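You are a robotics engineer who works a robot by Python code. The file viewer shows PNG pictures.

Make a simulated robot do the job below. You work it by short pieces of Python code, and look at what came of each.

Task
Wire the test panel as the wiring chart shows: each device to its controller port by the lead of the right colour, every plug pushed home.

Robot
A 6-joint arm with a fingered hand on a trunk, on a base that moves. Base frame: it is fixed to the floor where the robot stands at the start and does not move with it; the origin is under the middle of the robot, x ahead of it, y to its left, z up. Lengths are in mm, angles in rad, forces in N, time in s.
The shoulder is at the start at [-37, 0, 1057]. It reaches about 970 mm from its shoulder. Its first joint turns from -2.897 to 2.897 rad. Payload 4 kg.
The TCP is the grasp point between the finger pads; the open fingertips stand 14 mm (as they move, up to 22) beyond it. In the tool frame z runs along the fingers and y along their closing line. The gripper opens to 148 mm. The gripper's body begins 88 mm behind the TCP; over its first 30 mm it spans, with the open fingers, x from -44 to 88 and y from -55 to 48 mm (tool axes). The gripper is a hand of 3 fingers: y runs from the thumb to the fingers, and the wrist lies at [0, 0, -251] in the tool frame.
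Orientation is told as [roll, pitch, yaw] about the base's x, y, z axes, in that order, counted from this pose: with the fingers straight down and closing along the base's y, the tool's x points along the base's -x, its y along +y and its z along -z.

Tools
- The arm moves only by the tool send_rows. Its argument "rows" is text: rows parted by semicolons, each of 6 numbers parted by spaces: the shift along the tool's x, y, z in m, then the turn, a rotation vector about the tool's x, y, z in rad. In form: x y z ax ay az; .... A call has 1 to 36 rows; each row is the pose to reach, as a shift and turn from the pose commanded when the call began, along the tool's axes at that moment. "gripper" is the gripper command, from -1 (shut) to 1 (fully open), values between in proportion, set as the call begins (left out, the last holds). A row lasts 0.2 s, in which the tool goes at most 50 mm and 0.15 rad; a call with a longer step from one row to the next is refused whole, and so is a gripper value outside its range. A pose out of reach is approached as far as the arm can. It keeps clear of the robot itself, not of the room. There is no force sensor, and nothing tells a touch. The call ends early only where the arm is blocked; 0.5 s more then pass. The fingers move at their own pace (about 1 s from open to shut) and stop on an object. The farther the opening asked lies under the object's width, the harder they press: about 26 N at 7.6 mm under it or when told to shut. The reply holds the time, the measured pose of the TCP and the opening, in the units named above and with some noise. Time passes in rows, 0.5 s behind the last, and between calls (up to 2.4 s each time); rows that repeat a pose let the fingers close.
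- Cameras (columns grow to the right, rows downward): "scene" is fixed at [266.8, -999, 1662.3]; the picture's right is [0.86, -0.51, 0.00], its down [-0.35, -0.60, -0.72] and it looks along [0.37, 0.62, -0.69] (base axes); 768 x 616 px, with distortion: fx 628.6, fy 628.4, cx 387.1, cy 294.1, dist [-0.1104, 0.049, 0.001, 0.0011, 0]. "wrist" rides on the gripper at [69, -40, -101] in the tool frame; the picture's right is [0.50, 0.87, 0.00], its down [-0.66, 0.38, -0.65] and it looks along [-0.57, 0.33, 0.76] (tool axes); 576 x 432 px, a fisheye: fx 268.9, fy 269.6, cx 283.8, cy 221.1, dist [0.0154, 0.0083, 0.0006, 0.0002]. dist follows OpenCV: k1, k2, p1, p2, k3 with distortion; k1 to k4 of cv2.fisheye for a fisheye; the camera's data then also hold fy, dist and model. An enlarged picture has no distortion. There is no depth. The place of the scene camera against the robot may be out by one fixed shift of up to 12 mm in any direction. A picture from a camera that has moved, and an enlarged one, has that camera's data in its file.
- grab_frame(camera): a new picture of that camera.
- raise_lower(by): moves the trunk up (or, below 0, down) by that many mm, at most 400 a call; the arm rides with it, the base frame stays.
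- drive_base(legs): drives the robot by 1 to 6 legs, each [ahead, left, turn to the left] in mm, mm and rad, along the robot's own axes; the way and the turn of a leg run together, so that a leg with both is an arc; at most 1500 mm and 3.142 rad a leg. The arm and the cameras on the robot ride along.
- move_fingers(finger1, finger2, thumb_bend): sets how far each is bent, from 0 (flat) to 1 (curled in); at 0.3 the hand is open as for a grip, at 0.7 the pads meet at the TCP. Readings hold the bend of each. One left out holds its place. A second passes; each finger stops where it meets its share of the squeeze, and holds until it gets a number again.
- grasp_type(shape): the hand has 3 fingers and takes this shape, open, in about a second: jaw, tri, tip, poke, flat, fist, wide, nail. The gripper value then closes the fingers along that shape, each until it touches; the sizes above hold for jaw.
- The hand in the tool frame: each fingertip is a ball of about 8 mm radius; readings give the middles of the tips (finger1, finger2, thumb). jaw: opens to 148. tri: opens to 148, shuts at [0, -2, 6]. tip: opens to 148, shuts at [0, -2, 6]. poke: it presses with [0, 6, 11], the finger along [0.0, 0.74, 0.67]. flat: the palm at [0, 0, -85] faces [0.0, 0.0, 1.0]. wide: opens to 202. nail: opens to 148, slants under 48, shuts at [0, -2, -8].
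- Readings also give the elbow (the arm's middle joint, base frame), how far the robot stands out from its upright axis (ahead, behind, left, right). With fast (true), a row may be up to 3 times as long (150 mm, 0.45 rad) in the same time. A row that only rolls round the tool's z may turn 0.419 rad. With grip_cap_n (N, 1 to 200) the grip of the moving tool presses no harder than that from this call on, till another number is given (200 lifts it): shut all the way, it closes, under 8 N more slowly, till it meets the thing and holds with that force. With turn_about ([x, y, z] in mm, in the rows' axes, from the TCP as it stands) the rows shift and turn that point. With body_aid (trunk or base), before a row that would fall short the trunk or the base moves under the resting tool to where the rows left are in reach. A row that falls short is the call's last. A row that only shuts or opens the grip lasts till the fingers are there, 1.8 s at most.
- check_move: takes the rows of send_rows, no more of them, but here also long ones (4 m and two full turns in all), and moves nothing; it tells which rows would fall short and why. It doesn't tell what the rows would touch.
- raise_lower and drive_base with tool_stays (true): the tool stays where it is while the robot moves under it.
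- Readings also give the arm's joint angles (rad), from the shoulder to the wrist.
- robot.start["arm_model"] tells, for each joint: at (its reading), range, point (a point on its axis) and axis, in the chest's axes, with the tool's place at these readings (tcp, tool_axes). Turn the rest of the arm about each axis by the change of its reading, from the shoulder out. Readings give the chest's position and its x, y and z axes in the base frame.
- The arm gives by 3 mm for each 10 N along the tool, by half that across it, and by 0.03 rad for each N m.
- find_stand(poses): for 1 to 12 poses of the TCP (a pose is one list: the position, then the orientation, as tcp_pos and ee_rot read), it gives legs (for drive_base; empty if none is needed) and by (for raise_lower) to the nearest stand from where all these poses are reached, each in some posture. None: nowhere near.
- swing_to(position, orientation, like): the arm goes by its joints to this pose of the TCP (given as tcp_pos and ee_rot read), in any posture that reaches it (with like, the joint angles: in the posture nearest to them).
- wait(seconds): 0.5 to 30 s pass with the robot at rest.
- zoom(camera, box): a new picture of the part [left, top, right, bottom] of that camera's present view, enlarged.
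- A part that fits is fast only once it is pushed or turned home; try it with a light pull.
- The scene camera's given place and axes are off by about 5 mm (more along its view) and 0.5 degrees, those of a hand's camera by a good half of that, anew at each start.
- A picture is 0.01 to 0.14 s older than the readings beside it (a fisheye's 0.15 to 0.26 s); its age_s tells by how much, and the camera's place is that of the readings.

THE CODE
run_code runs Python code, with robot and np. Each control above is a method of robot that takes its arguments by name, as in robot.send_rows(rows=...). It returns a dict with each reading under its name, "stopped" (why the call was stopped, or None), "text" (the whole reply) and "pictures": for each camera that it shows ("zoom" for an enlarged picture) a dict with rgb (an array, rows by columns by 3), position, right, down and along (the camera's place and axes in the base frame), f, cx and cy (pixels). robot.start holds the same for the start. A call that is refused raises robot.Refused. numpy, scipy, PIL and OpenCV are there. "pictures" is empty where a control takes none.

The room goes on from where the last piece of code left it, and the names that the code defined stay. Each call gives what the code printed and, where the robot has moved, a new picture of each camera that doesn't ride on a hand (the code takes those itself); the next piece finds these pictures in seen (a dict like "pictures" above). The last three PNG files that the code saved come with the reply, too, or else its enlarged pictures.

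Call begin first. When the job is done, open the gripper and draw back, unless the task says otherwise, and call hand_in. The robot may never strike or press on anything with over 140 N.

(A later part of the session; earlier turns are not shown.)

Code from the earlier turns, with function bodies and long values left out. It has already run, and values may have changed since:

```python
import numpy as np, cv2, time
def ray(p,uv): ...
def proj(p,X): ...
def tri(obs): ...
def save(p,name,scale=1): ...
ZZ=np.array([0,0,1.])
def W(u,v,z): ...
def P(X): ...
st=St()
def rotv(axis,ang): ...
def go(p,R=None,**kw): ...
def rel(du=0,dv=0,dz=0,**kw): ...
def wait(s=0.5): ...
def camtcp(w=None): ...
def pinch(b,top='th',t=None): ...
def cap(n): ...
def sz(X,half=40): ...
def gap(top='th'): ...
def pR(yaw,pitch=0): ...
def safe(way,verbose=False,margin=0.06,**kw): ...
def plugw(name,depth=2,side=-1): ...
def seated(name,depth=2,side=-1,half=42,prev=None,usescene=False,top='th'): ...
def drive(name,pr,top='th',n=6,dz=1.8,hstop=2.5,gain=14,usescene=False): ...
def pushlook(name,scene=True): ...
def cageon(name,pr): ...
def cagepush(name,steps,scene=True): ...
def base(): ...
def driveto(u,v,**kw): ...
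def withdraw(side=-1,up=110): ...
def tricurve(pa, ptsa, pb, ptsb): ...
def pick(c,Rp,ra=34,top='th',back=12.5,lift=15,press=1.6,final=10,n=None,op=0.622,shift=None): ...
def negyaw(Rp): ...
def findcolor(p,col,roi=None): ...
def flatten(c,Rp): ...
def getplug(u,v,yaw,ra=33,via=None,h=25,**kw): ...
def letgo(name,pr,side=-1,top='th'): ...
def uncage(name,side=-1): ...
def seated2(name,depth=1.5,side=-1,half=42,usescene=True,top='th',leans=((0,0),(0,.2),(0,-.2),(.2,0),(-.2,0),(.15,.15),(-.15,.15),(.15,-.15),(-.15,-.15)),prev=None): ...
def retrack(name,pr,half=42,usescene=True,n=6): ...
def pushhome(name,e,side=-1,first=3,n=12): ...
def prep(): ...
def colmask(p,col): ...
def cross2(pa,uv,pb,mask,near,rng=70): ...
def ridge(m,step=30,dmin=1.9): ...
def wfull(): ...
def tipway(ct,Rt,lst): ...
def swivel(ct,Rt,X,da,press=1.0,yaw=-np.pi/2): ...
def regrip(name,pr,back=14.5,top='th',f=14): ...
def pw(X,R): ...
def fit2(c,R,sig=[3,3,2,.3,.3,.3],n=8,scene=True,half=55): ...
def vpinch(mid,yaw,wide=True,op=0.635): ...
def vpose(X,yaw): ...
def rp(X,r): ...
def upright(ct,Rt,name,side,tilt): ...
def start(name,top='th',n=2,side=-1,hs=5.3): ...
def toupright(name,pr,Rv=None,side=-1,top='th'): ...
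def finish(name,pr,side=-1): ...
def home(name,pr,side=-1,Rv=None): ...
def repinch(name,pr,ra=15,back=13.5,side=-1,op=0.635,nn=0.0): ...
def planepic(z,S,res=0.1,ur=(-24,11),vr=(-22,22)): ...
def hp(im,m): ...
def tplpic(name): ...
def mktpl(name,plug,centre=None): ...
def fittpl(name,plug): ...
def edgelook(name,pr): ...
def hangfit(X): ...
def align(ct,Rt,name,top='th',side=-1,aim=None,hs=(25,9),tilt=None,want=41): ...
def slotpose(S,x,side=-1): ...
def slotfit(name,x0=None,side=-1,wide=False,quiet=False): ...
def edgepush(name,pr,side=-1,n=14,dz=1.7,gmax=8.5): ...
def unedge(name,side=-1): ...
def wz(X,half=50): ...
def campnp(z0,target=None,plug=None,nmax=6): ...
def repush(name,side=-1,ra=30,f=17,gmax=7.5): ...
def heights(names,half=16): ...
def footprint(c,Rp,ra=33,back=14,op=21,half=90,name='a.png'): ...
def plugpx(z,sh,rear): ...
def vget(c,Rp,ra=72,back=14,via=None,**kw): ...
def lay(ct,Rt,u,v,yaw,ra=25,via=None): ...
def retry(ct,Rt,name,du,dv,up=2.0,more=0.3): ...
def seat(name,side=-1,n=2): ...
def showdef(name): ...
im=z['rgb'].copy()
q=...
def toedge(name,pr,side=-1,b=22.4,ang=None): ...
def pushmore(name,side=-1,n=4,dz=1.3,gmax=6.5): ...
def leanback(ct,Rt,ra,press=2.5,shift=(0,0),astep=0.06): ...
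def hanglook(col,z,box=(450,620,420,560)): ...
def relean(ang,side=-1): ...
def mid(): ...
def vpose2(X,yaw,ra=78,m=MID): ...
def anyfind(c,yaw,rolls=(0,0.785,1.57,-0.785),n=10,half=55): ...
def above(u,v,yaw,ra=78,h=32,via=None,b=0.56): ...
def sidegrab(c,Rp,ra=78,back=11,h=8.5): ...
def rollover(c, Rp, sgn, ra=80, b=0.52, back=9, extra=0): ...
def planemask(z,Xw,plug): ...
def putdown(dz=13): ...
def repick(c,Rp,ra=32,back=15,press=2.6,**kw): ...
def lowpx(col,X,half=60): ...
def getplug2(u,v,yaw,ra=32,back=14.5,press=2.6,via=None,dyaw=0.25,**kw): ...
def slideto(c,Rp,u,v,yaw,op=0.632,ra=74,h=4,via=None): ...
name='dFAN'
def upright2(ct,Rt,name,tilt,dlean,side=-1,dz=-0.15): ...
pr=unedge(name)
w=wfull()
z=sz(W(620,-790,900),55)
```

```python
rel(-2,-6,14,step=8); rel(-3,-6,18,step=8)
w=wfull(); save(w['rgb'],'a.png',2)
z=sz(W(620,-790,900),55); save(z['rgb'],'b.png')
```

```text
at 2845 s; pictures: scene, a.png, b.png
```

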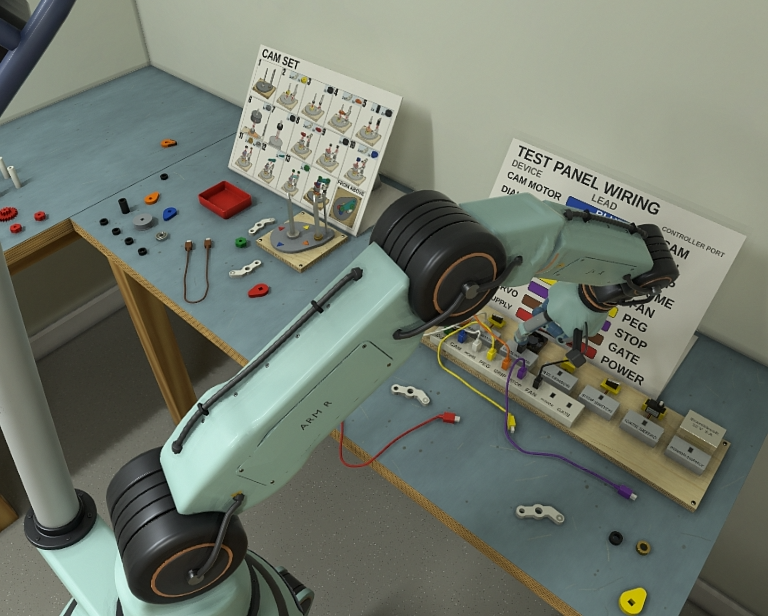

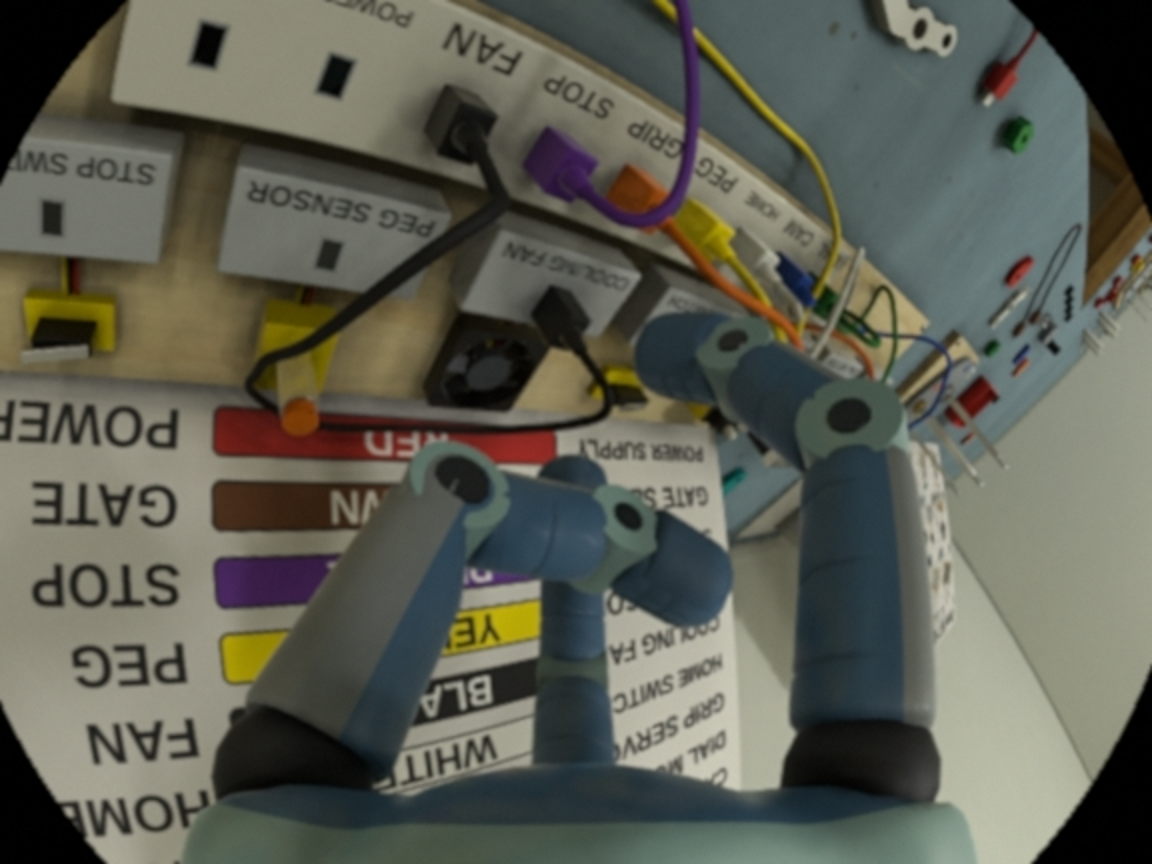

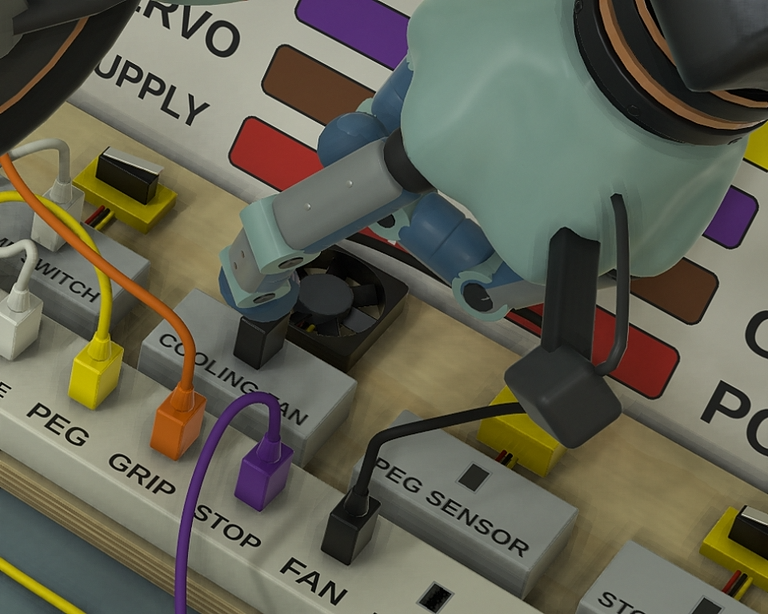

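```python
w1=wfull()
rel(-15,-10,60,step=20,free=True)
w2=wfull(); save(w2['rgb'],'a.png',2)
rel(-60,60,60,step=25,free=True)
z=sz(W(620,-810,880),45); save(z['rgb'],'b.png')
w3=wfull(); save(w3['rgb'],'c.png',2)
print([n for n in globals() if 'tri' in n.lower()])
```

```text
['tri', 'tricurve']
at 2847 s; pictures: scene, a.png, b.png, c.png
```

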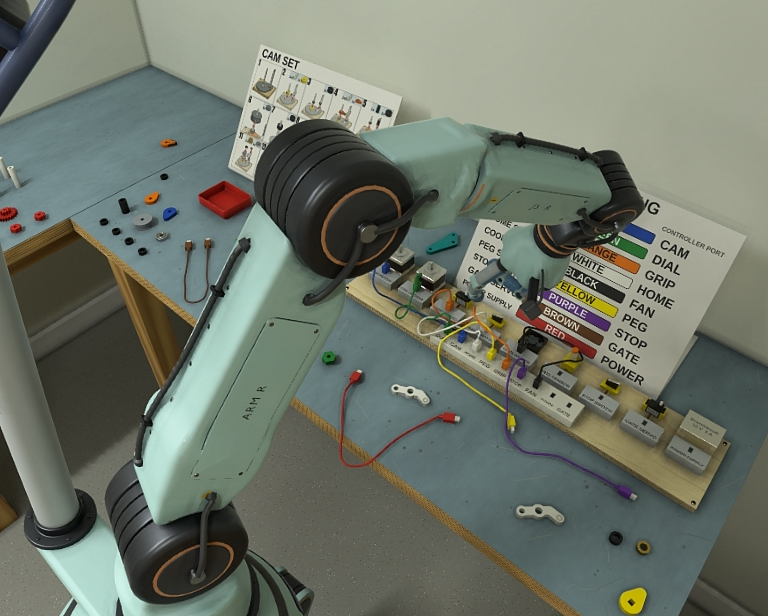

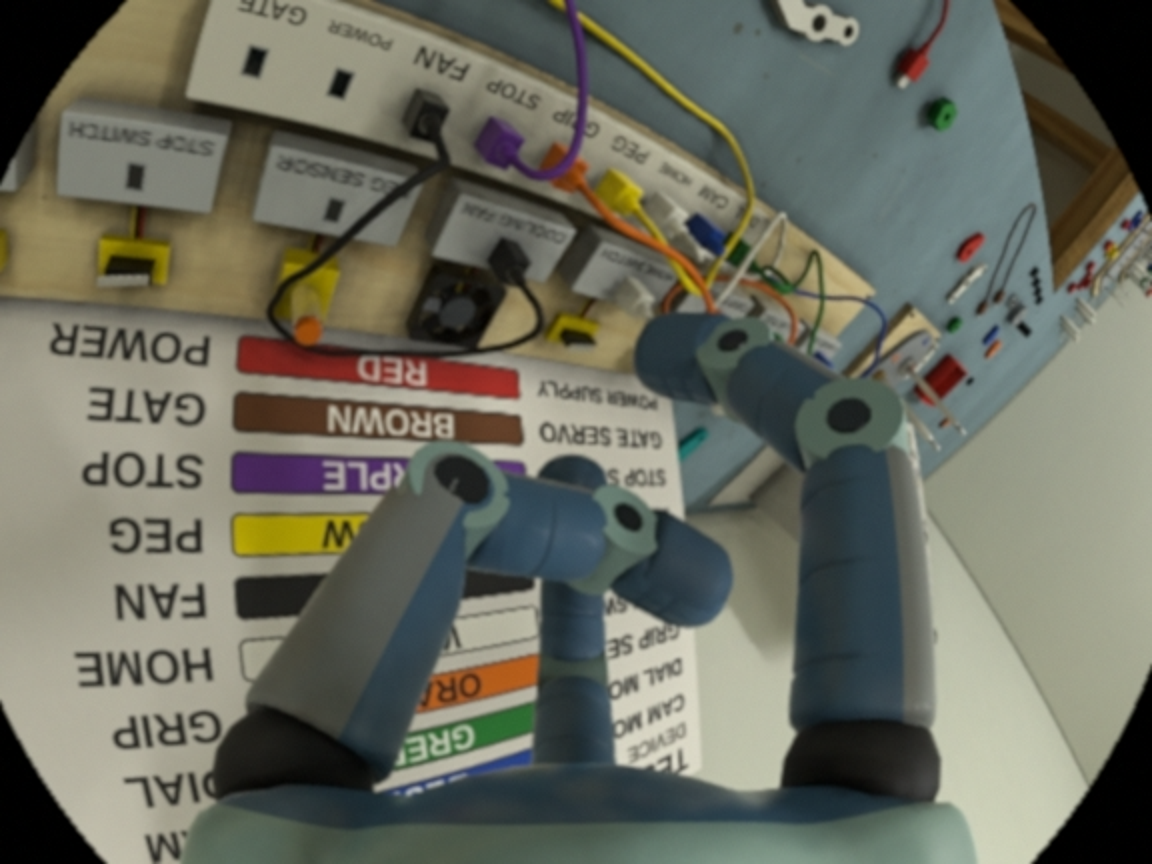

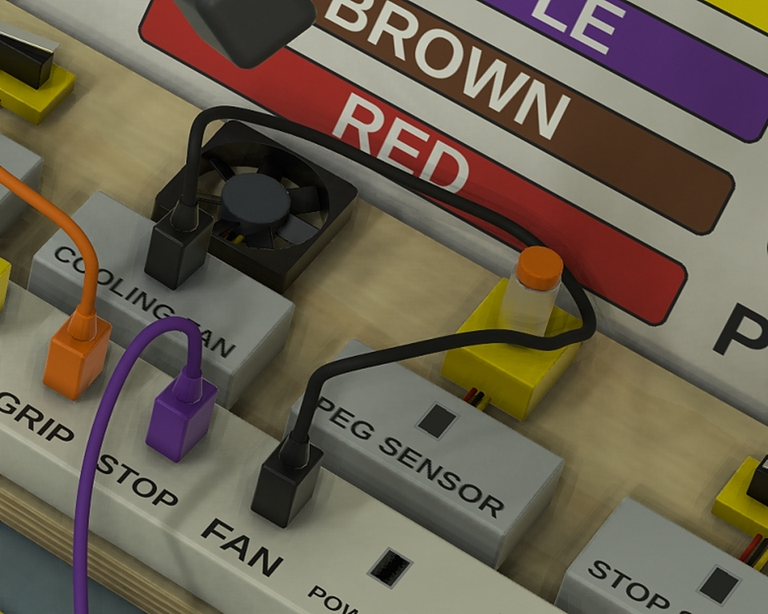

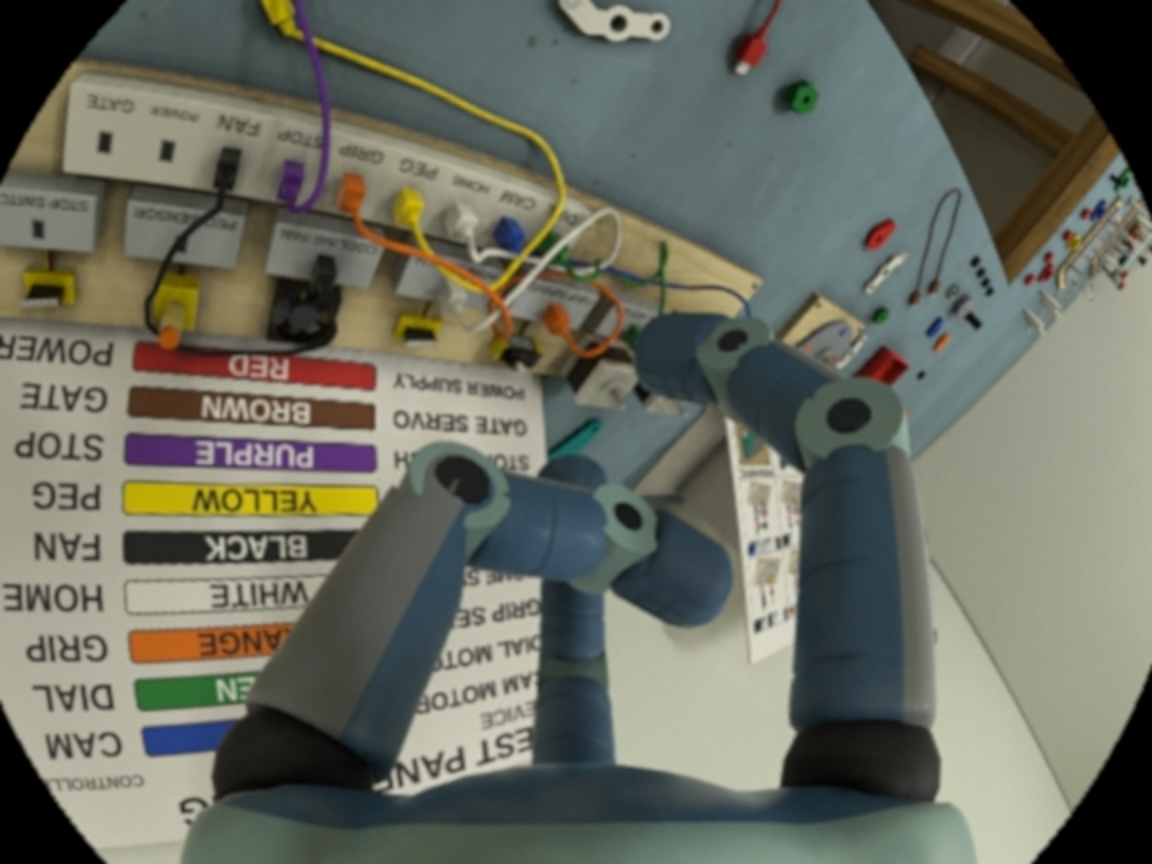

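```python
import inspect
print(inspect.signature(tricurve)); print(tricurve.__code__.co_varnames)
A=np.array([[298,440],[318,378],[380,358],[440,344],[500,338],[550,342],[590,325],[570,275],[520,230],[440,195],[330,142],[225,112],[195,135],[187,200]],float)
B=np.array([[430,130],[446,162],[400,192],[340,238],[290,280],[272,312],[290,340],[350,352],[450,350],[530,340],[541,320],[520,280]],float)/2
def tric2(pa,A,pb,B):
    Bd=np.vstack([np.linspace(B[i],B[i+1],30,endpoint=False) for i in range(len(B)-1)]); rb=ray(pb,Bd); ob=np.array(pb['position'],float); oa=np.array(pa['position'],float); out=[]
    for a in A:
        da=ray(pa,a); n=np.cross(da,rb); n/=np.linalg.norm(n,axis=1)[:,None]; d=n@(ob-oa); idx=np.where(d[:-1]*d[1:]<=0)[0]
        r=[P(tri([(pa,a),(pb,Bd[i])])[0]).round(0) for i in idx]
        print(a,[x for x in r if 830<x[2]<1000]); out.append(r)
    return out
o=tric2(z,A,w2,B)
print(P(tri([(z,np.array([540,265.])),(w2,np.array([307,330.])/2)])[0]))
```

```text
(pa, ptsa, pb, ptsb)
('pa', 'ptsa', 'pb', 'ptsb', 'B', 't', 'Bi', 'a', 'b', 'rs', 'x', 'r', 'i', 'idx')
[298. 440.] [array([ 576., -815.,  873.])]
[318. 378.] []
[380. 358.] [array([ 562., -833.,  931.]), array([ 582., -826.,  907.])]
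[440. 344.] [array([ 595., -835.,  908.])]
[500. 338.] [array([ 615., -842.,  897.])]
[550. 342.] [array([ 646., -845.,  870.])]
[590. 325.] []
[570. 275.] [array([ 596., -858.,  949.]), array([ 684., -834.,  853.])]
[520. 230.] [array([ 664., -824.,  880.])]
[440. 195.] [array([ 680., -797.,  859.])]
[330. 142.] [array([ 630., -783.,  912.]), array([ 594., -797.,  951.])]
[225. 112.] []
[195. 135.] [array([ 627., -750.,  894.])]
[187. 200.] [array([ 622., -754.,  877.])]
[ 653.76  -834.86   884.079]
at 2847 s; pictures: none, as the robot has not moved
```

```python
cap(20); pinch(0.6)
X=W(611,-840.5,898); p,R=vpose2(X,-0.35,72,np.array([0,6.5,5]))
safe([(p+W(-25,10,80),R)],verbose=True,free=True,astep=0.08); go(p+ZZ*25,R,step=15); wait(0.5)
w=wfull(); z=sz(W(620,-830,895),40)
im=w['rgb'].copy(); im=cv2.resize(im,None,fx=2,fy=2); q=proj(w,X)*2; cv2.circle(im,(int(q[0]),int(q[1])),4,(255,0,255),-1); save(im,'a.png')
im=z['rgb'].copy(); q=proj(z,X); cv2.circle(im,(int(q[0]),int(q[1])),4,(255,0,255),-1); save(im,'b.png')
```

```text
[[ 0.3   0.35  0.    1.47  0.43  1.31 -2.17  0.  ]
 [ 0.29  0.35  0.    1.46  0.35  1.26 -2.29  0.  ]
 [ 0.27  0.35  0.    1.46  0.28  1.21 -2.41  0.  ]
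 [ 0.26  0.34  0.    1.48  0.21  1.13 -2.53  0.  ]
 [ 0.25  0.33  0.    1.52  0.15  1.04 -2.65  0.  ]
 [ 0.25  0.31  0.    1.56  0.09  0.94 -2.78  0.  ]
 [ 0.25  0.3   0.    1.62  0.05  0.82 -2.91  0.  ]
 [ 0.26  0.29  0.    1.67  0.02  0.7  -3.05  0.  ]] [ 0.26  0.29  0.    1.67  0.02  0.7  -3.05  0.  ]
Traceback (most recent call last):
  File "code385", line 3, in <module>
    safe([(p+W(-25,10,80),R)],verbose=True,free=True,astep=0.08); go(p+ZZ*25,R,step=15); wait(0.5)
    ~~~~^^^^^^^^^^^^^^^^^^^^^^^^^^^^^^^^^^^^^^^^^^^^^^^^^^^^^^^^
RuntimeError: path not safe
at 2849 s; pictures: scene
```

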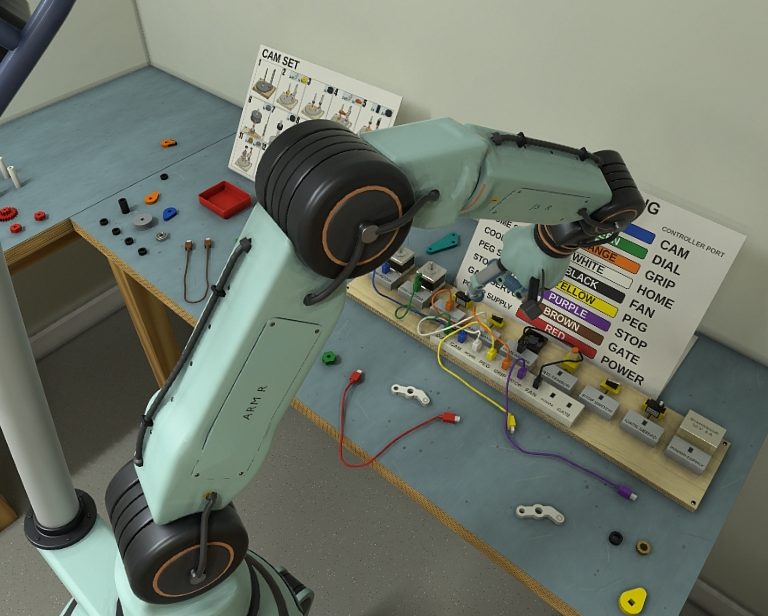

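```python
p,R=vpose2(X,-0.35-np.pi,98,np.array([0,6.5,5]))
Rm=vpose2(X,-2.3,90)[1]
safe([(W(560,-780,1010),Rm),(p+W(-15,5,80),R)],verbose=True,free=True,astep=0.1); go(p+ZZ*25,R,step=15); wait(0.5)
w=wfull(); z=sz(W(620,-830,895),40)
im=w['rgb'].copy(); im=cv2.resize(im,None,fx=2,fy=2); q=proj(w,X)*2; cv2.circle(im,(int(q[0]),int(q[1])),4,(255,0,255),-1); save(im,'a.png')
im=z['rgb'].copy(); q=proj(z,X); cv2.circle(im,(int(q[0]),int(q[1])),4,(255,0,255),-1); save(im,'b.png')
```

```text
[[ 0.3   0.31  0.    1.51  0.44  1.26 -1.88  0.  ]
 [ 0.28  0.3   0.    1.52  0.35  1.2  -1.68  0.  ]
 [ 0.25  0.3   0.    1.51  0.25  1.17 -1.47  0.  ]
 [ 0.22  0.32  0.    1.5   0.14  1.15 -1.26  0.  ]
 [ 0.19  0.34  0.    1.47  0.04  1.16 -1.04  0.  ]
 [ 0.21  0.35  0.    1.47  0.05  1.13 -0.87  0.  ]
 [ 0.23  0.35  0.    1.48  0.06  1.09 -0.69  0.  ]
 [ 0.24  0.36  0.    1.48  0.06  1.06 -0.51  0.  ]
 [ 0.25  0.36  0.    1.49  0.06  1.02 -0.32  0.  ]
 [ 0.26  0.37  0.    1.49  0.05  0.99 -0.13  0.  ]
 [ 0.27  0.38  0.    1.49  0.04  0.96  0.07  0.  ]] [0.27 0.38 0.   1.49 0.04 0.96 0.07 0.  ]
at 2855 s; pictures: scene, a.png, b.png
```

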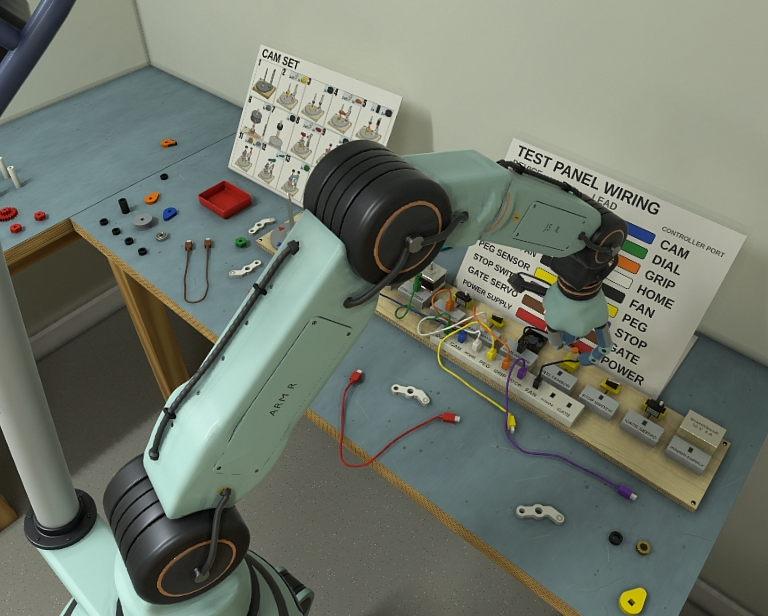

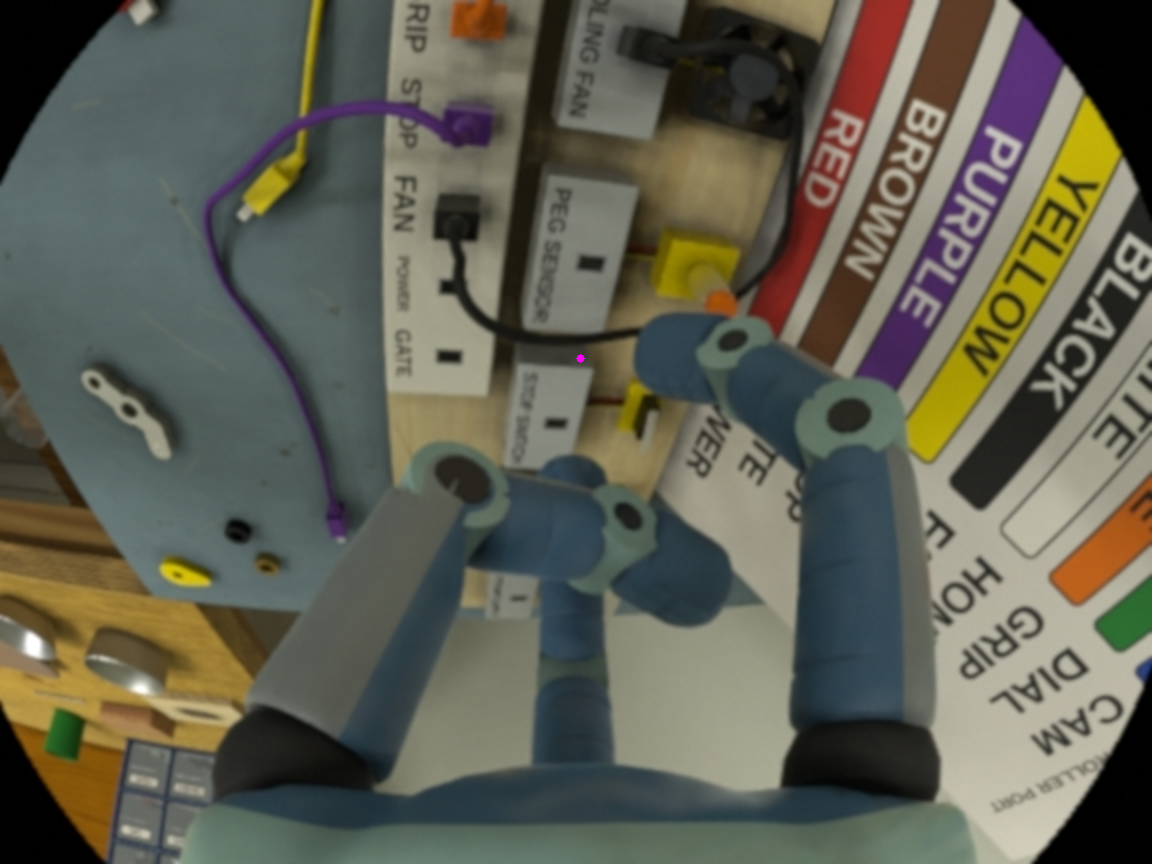

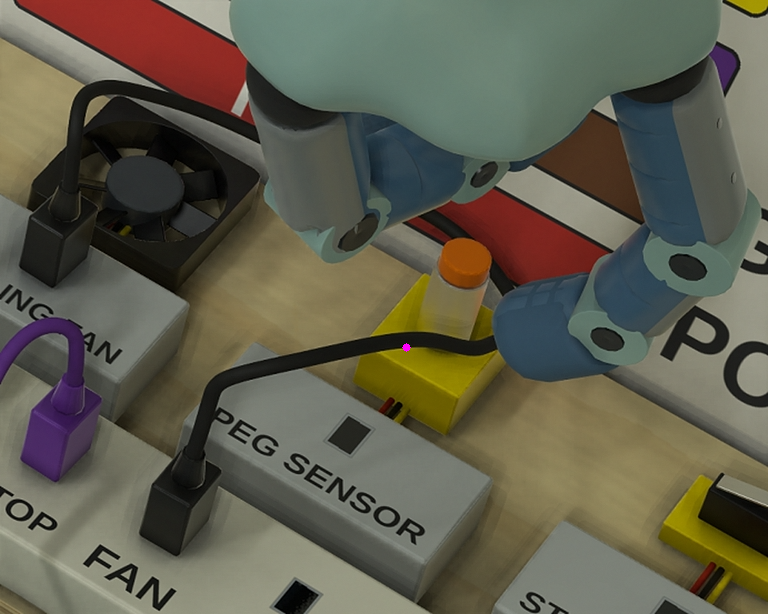

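```python
A=np.array([[215,385],[260,370],[300,360],[340,350],[380,343],[410,340],[440,342],[480,347]],float)
B=np.array([[457,240],[461,290],[480,320],[510,334],[550,339],[600,338],[640,333]],float)/2
o=tric2(z,A,w,B)
```

```text
[215. 385.] [array([ 575., -815.,  898.])]
[260. 370.] [array([ 579., -822.,  905.])]
[300. 360.] [array([ 586., -827.,  906.])]
[340. 350.] [array([ 597., -832.,  903.])]
[380. 343.] [array([ 610., -835.,  896.])]
[410. 340.] [array([ 621., -838.,  889.])]
[440. 342.] [array([ 632., -841.,  881.])]
[480. 347.] []
at 2855 s; pictures: none, as the robot has not moved
```

```python
X=W(605,-834,898); p,R=vpose2(X,-0.3-np.pi,98,np.array([0,6.0,6]))
e=camtcp()[0]-st.cmd[0]; print(P(e))
go(p+ZZ*15-e*.7,R,step=10); go(p-e*.7-ZZ*1.5,R,step=6); cap(7); pinch(0.67); pinch(0.76); wait(0.5); print(gap())
w=wfull(); save(w['rgb'],'a.png',2)
rel(-6,4,18,step=5); wait(0.5); print(gap())
z=sz(W(620,-830,895),40); save(z['rgb'],'b.png')
```

```text
[-0.098  0.592 -0.432]
16.602710622064098
16.602710622064098
at 2862 s; pictures: scene, a.png, b.png
```

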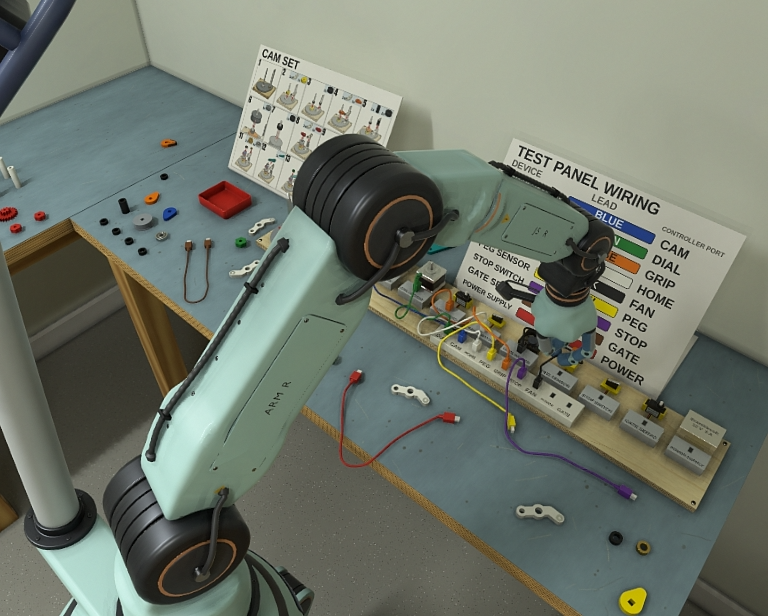

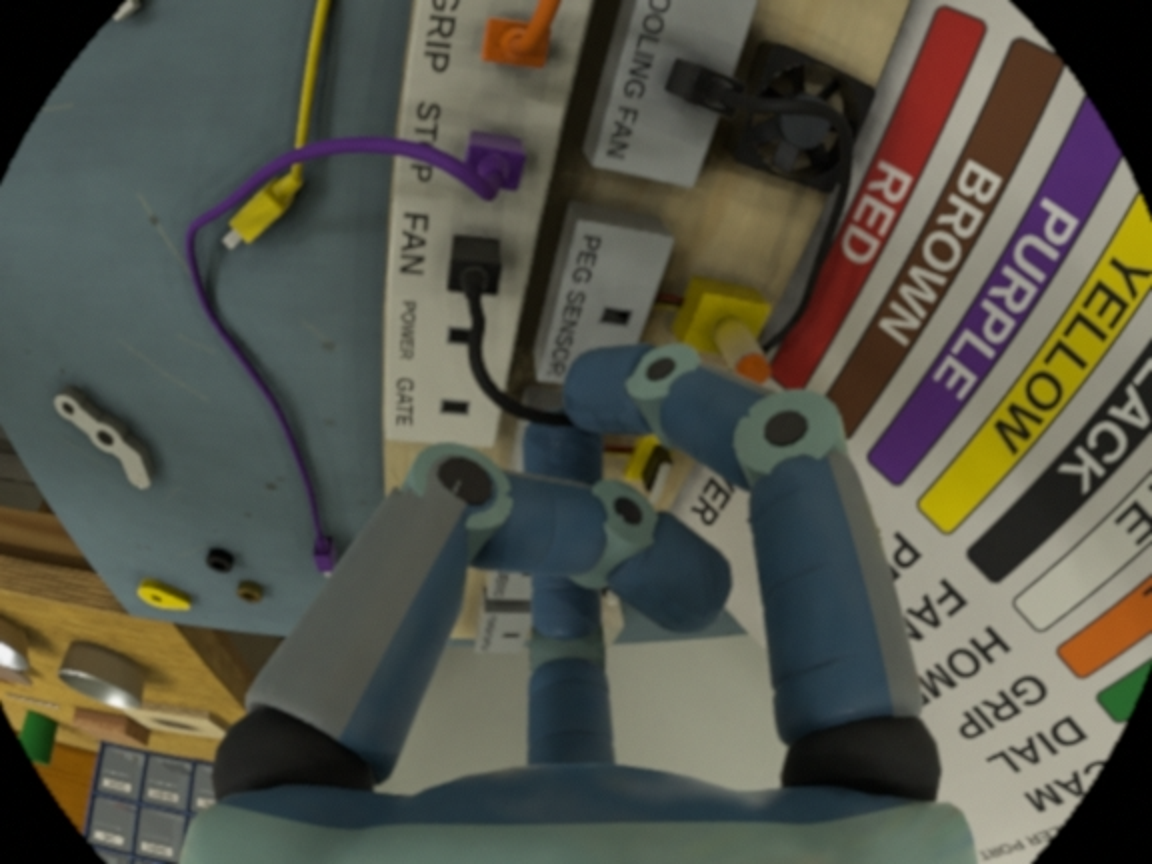

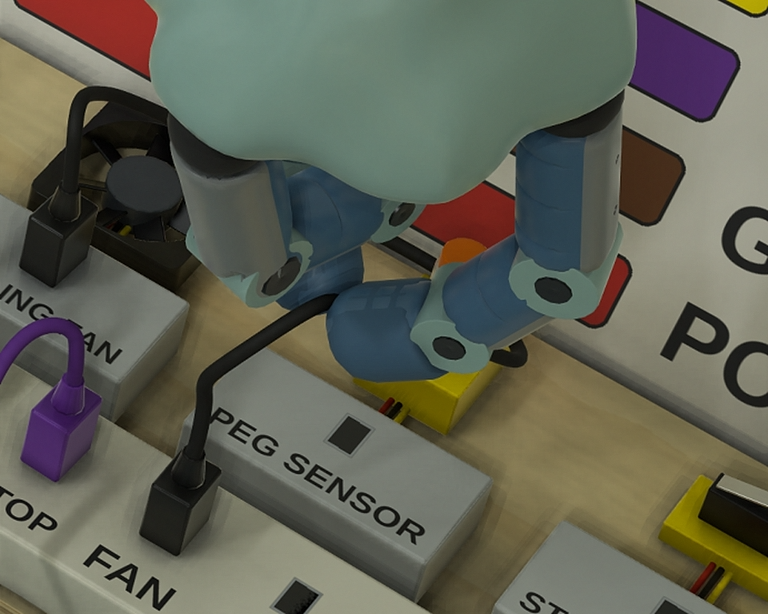

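```python
go(p-e*.7,R,step=6); pinch(0.64); go(p-e*.7-ZZ*12,R,step=6); cap(7); pinch(0.76); wait(0.5); print(gap())
rel(6,0,30,step=6); rel(12,0,25,step=6); wait(0.5); print(gap())
w=wfull(); save(w['rgb'],'a.png',2)
z=sz(W(620,-830,905),45); save(z['rgb'],'b.png')
```

```text
12.729100518104175
9.03935838431025
at 2872 s; pictures: scene, a.png, b.png
```

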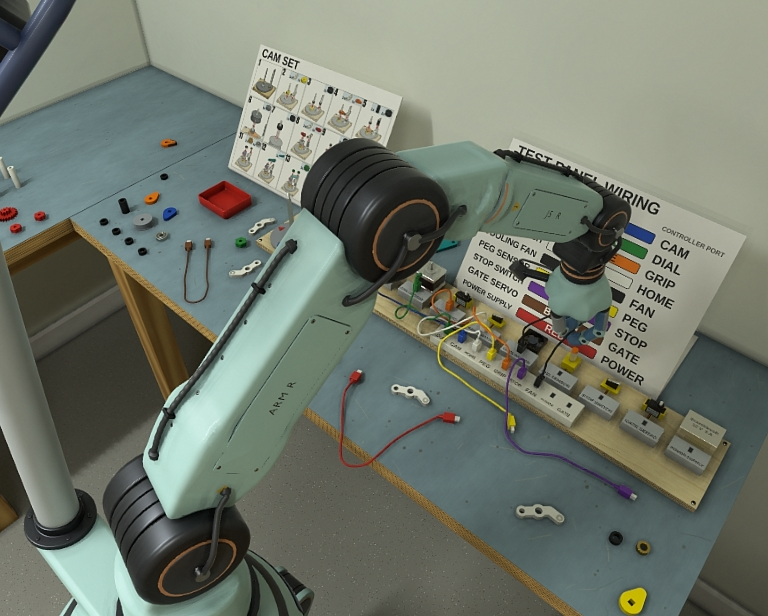

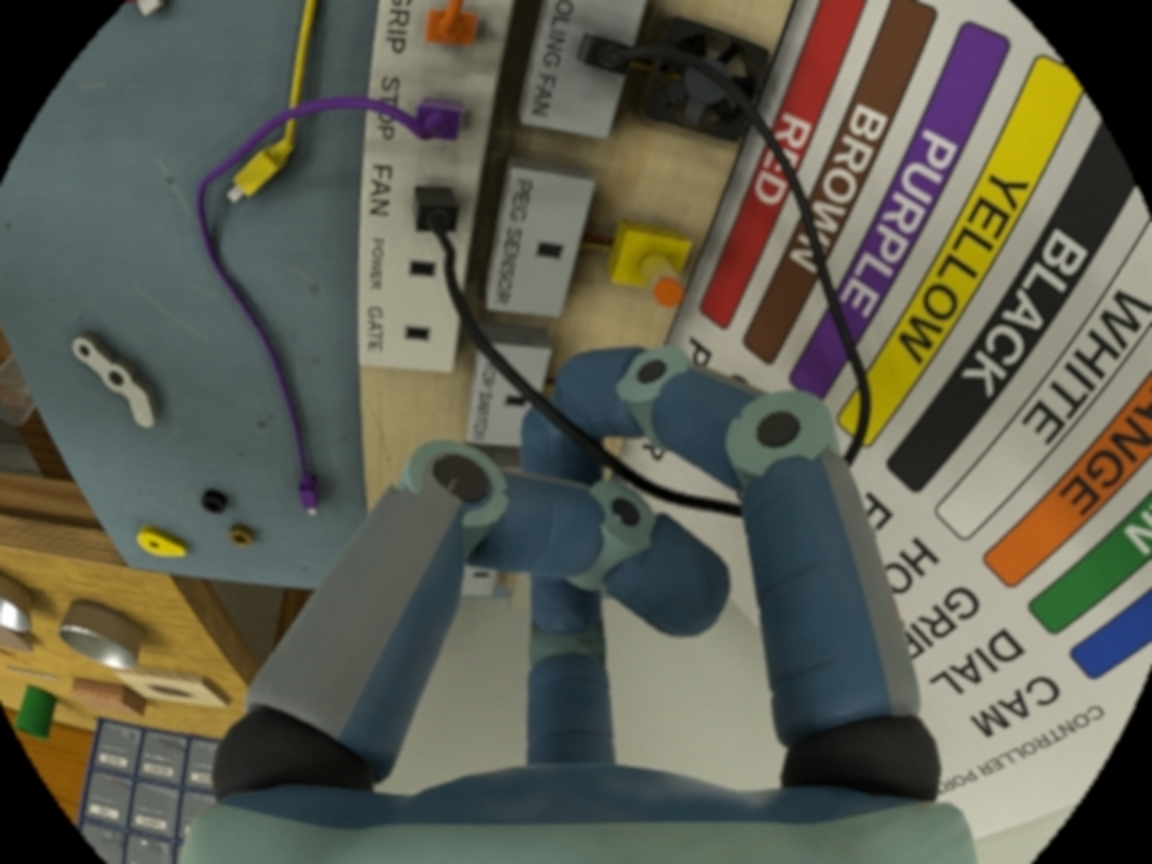

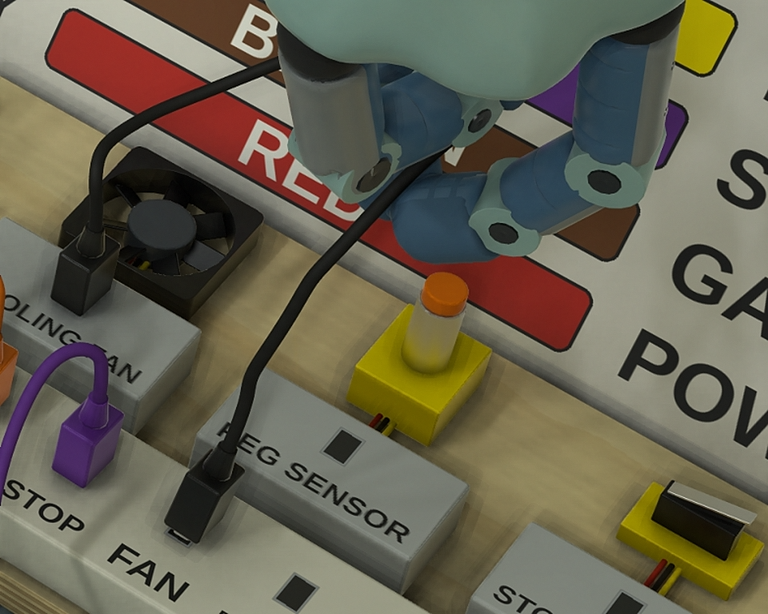

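```python
z=sz(W(573,-815,865),16); z2=wz(W(573,-815,865),40); save(z['rgb'],'a.png'); save(z2['rgb'],'b.png'); print(P(st.cmd[0]), st.r['fingertips']); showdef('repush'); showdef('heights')
```

```text
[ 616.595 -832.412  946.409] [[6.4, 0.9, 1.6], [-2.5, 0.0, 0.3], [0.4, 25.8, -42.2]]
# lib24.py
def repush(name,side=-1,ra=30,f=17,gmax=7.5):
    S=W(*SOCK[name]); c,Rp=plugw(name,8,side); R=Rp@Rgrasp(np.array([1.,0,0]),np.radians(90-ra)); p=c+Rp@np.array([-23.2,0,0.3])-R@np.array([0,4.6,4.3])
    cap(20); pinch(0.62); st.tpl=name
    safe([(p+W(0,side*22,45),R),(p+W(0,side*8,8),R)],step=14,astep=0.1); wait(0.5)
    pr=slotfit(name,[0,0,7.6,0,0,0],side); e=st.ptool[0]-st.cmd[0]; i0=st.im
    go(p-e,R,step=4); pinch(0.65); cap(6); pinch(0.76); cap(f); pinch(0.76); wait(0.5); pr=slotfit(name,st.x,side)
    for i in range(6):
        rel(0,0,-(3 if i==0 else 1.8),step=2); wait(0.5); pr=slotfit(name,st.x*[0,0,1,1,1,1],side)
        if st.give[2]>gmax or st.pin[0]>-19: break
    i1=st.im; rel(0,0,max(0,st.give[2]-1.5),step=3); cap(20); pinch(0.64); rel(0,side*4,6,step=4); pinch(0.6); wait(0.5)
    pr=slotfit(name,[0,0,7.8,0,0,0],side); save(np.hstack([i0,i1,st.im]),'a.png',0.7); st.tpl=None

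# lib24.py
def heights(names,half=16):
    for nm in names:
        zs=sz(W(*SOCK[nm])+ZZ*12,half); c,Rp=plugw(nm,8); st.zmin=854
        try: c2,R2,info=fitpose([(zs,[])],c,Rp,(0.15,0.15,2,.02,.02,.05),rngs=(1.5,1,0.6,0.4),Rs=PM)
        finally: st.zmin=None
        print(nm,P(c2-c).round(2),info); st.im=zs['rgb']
at 2872 s; pictures: a.png, b.png
```

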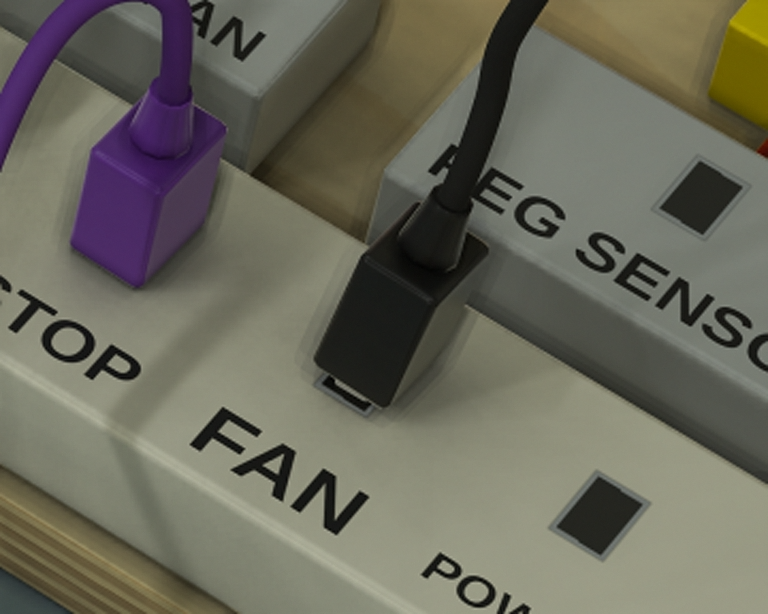

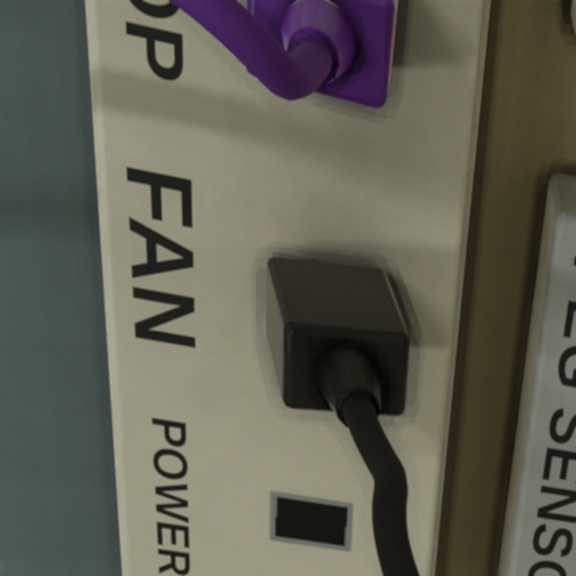

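```python
ims=[]
for d in [(-6,4,-4),(-6,8,-3),(-4,10,-3)]:
    rel(*d,step=3); wait(0.5); ims.append(sz(W(573,-815,865),16)['rgb'][:,150:620])
save(np.hstack(ims),'a.png',0.8); w=wfull(); save(w['rgb'],'b.png',2); print(P(st.cmd[0]),gap())
```

```text
[ 600.595 -810.412  936.409] 9.03935838431025
at 2877 s; pictures: scene, a.png, b.png
```

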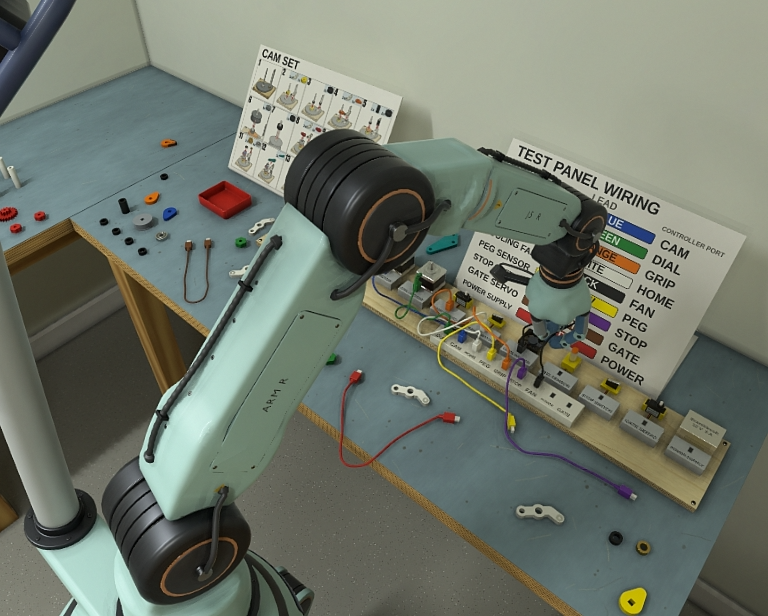

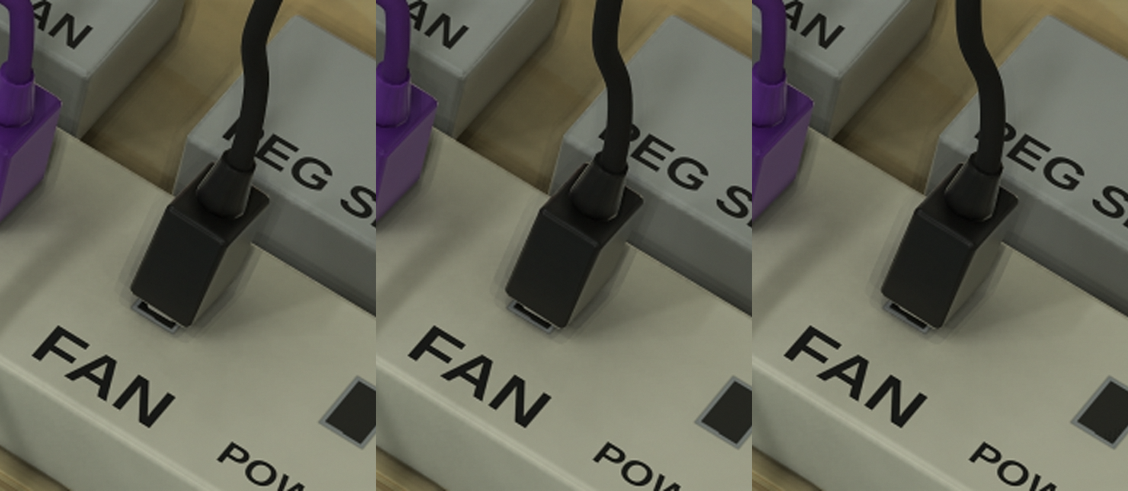

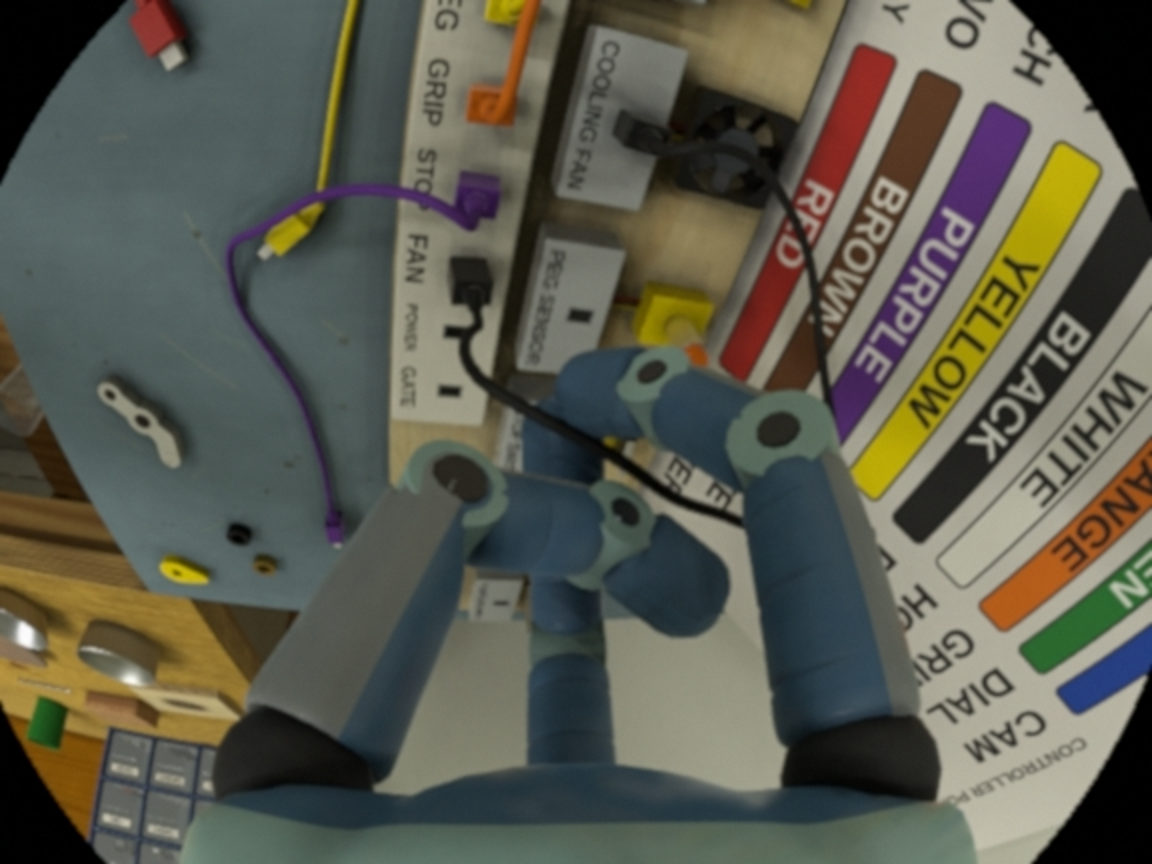

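```python
ims=[]
for d in [(0,10,-1),(0,10,-3),(0,9,-4)]:
    p,R=st.cmd; go(p+W(*d),rotv(ZZ,0.22)@R,step=3,astep=0.05); wait(0.5); ims.append(sz(W(573,-815,865),16)['rgb'][:,150:620])
save(np.hstack(ims),'a.png',0.8); w=wfull(); save(w['rgb'],'b.png',2); print(P(st.cmd[0]),gap())
z=sz(W(620,-800,905),50); save(z['rgb'],'c.png')
```

```text
[ 600.595 -781.412  928.409] 9.03935838431025
at 2883 s; pictures: scene, a.png, b.png, c.png
```

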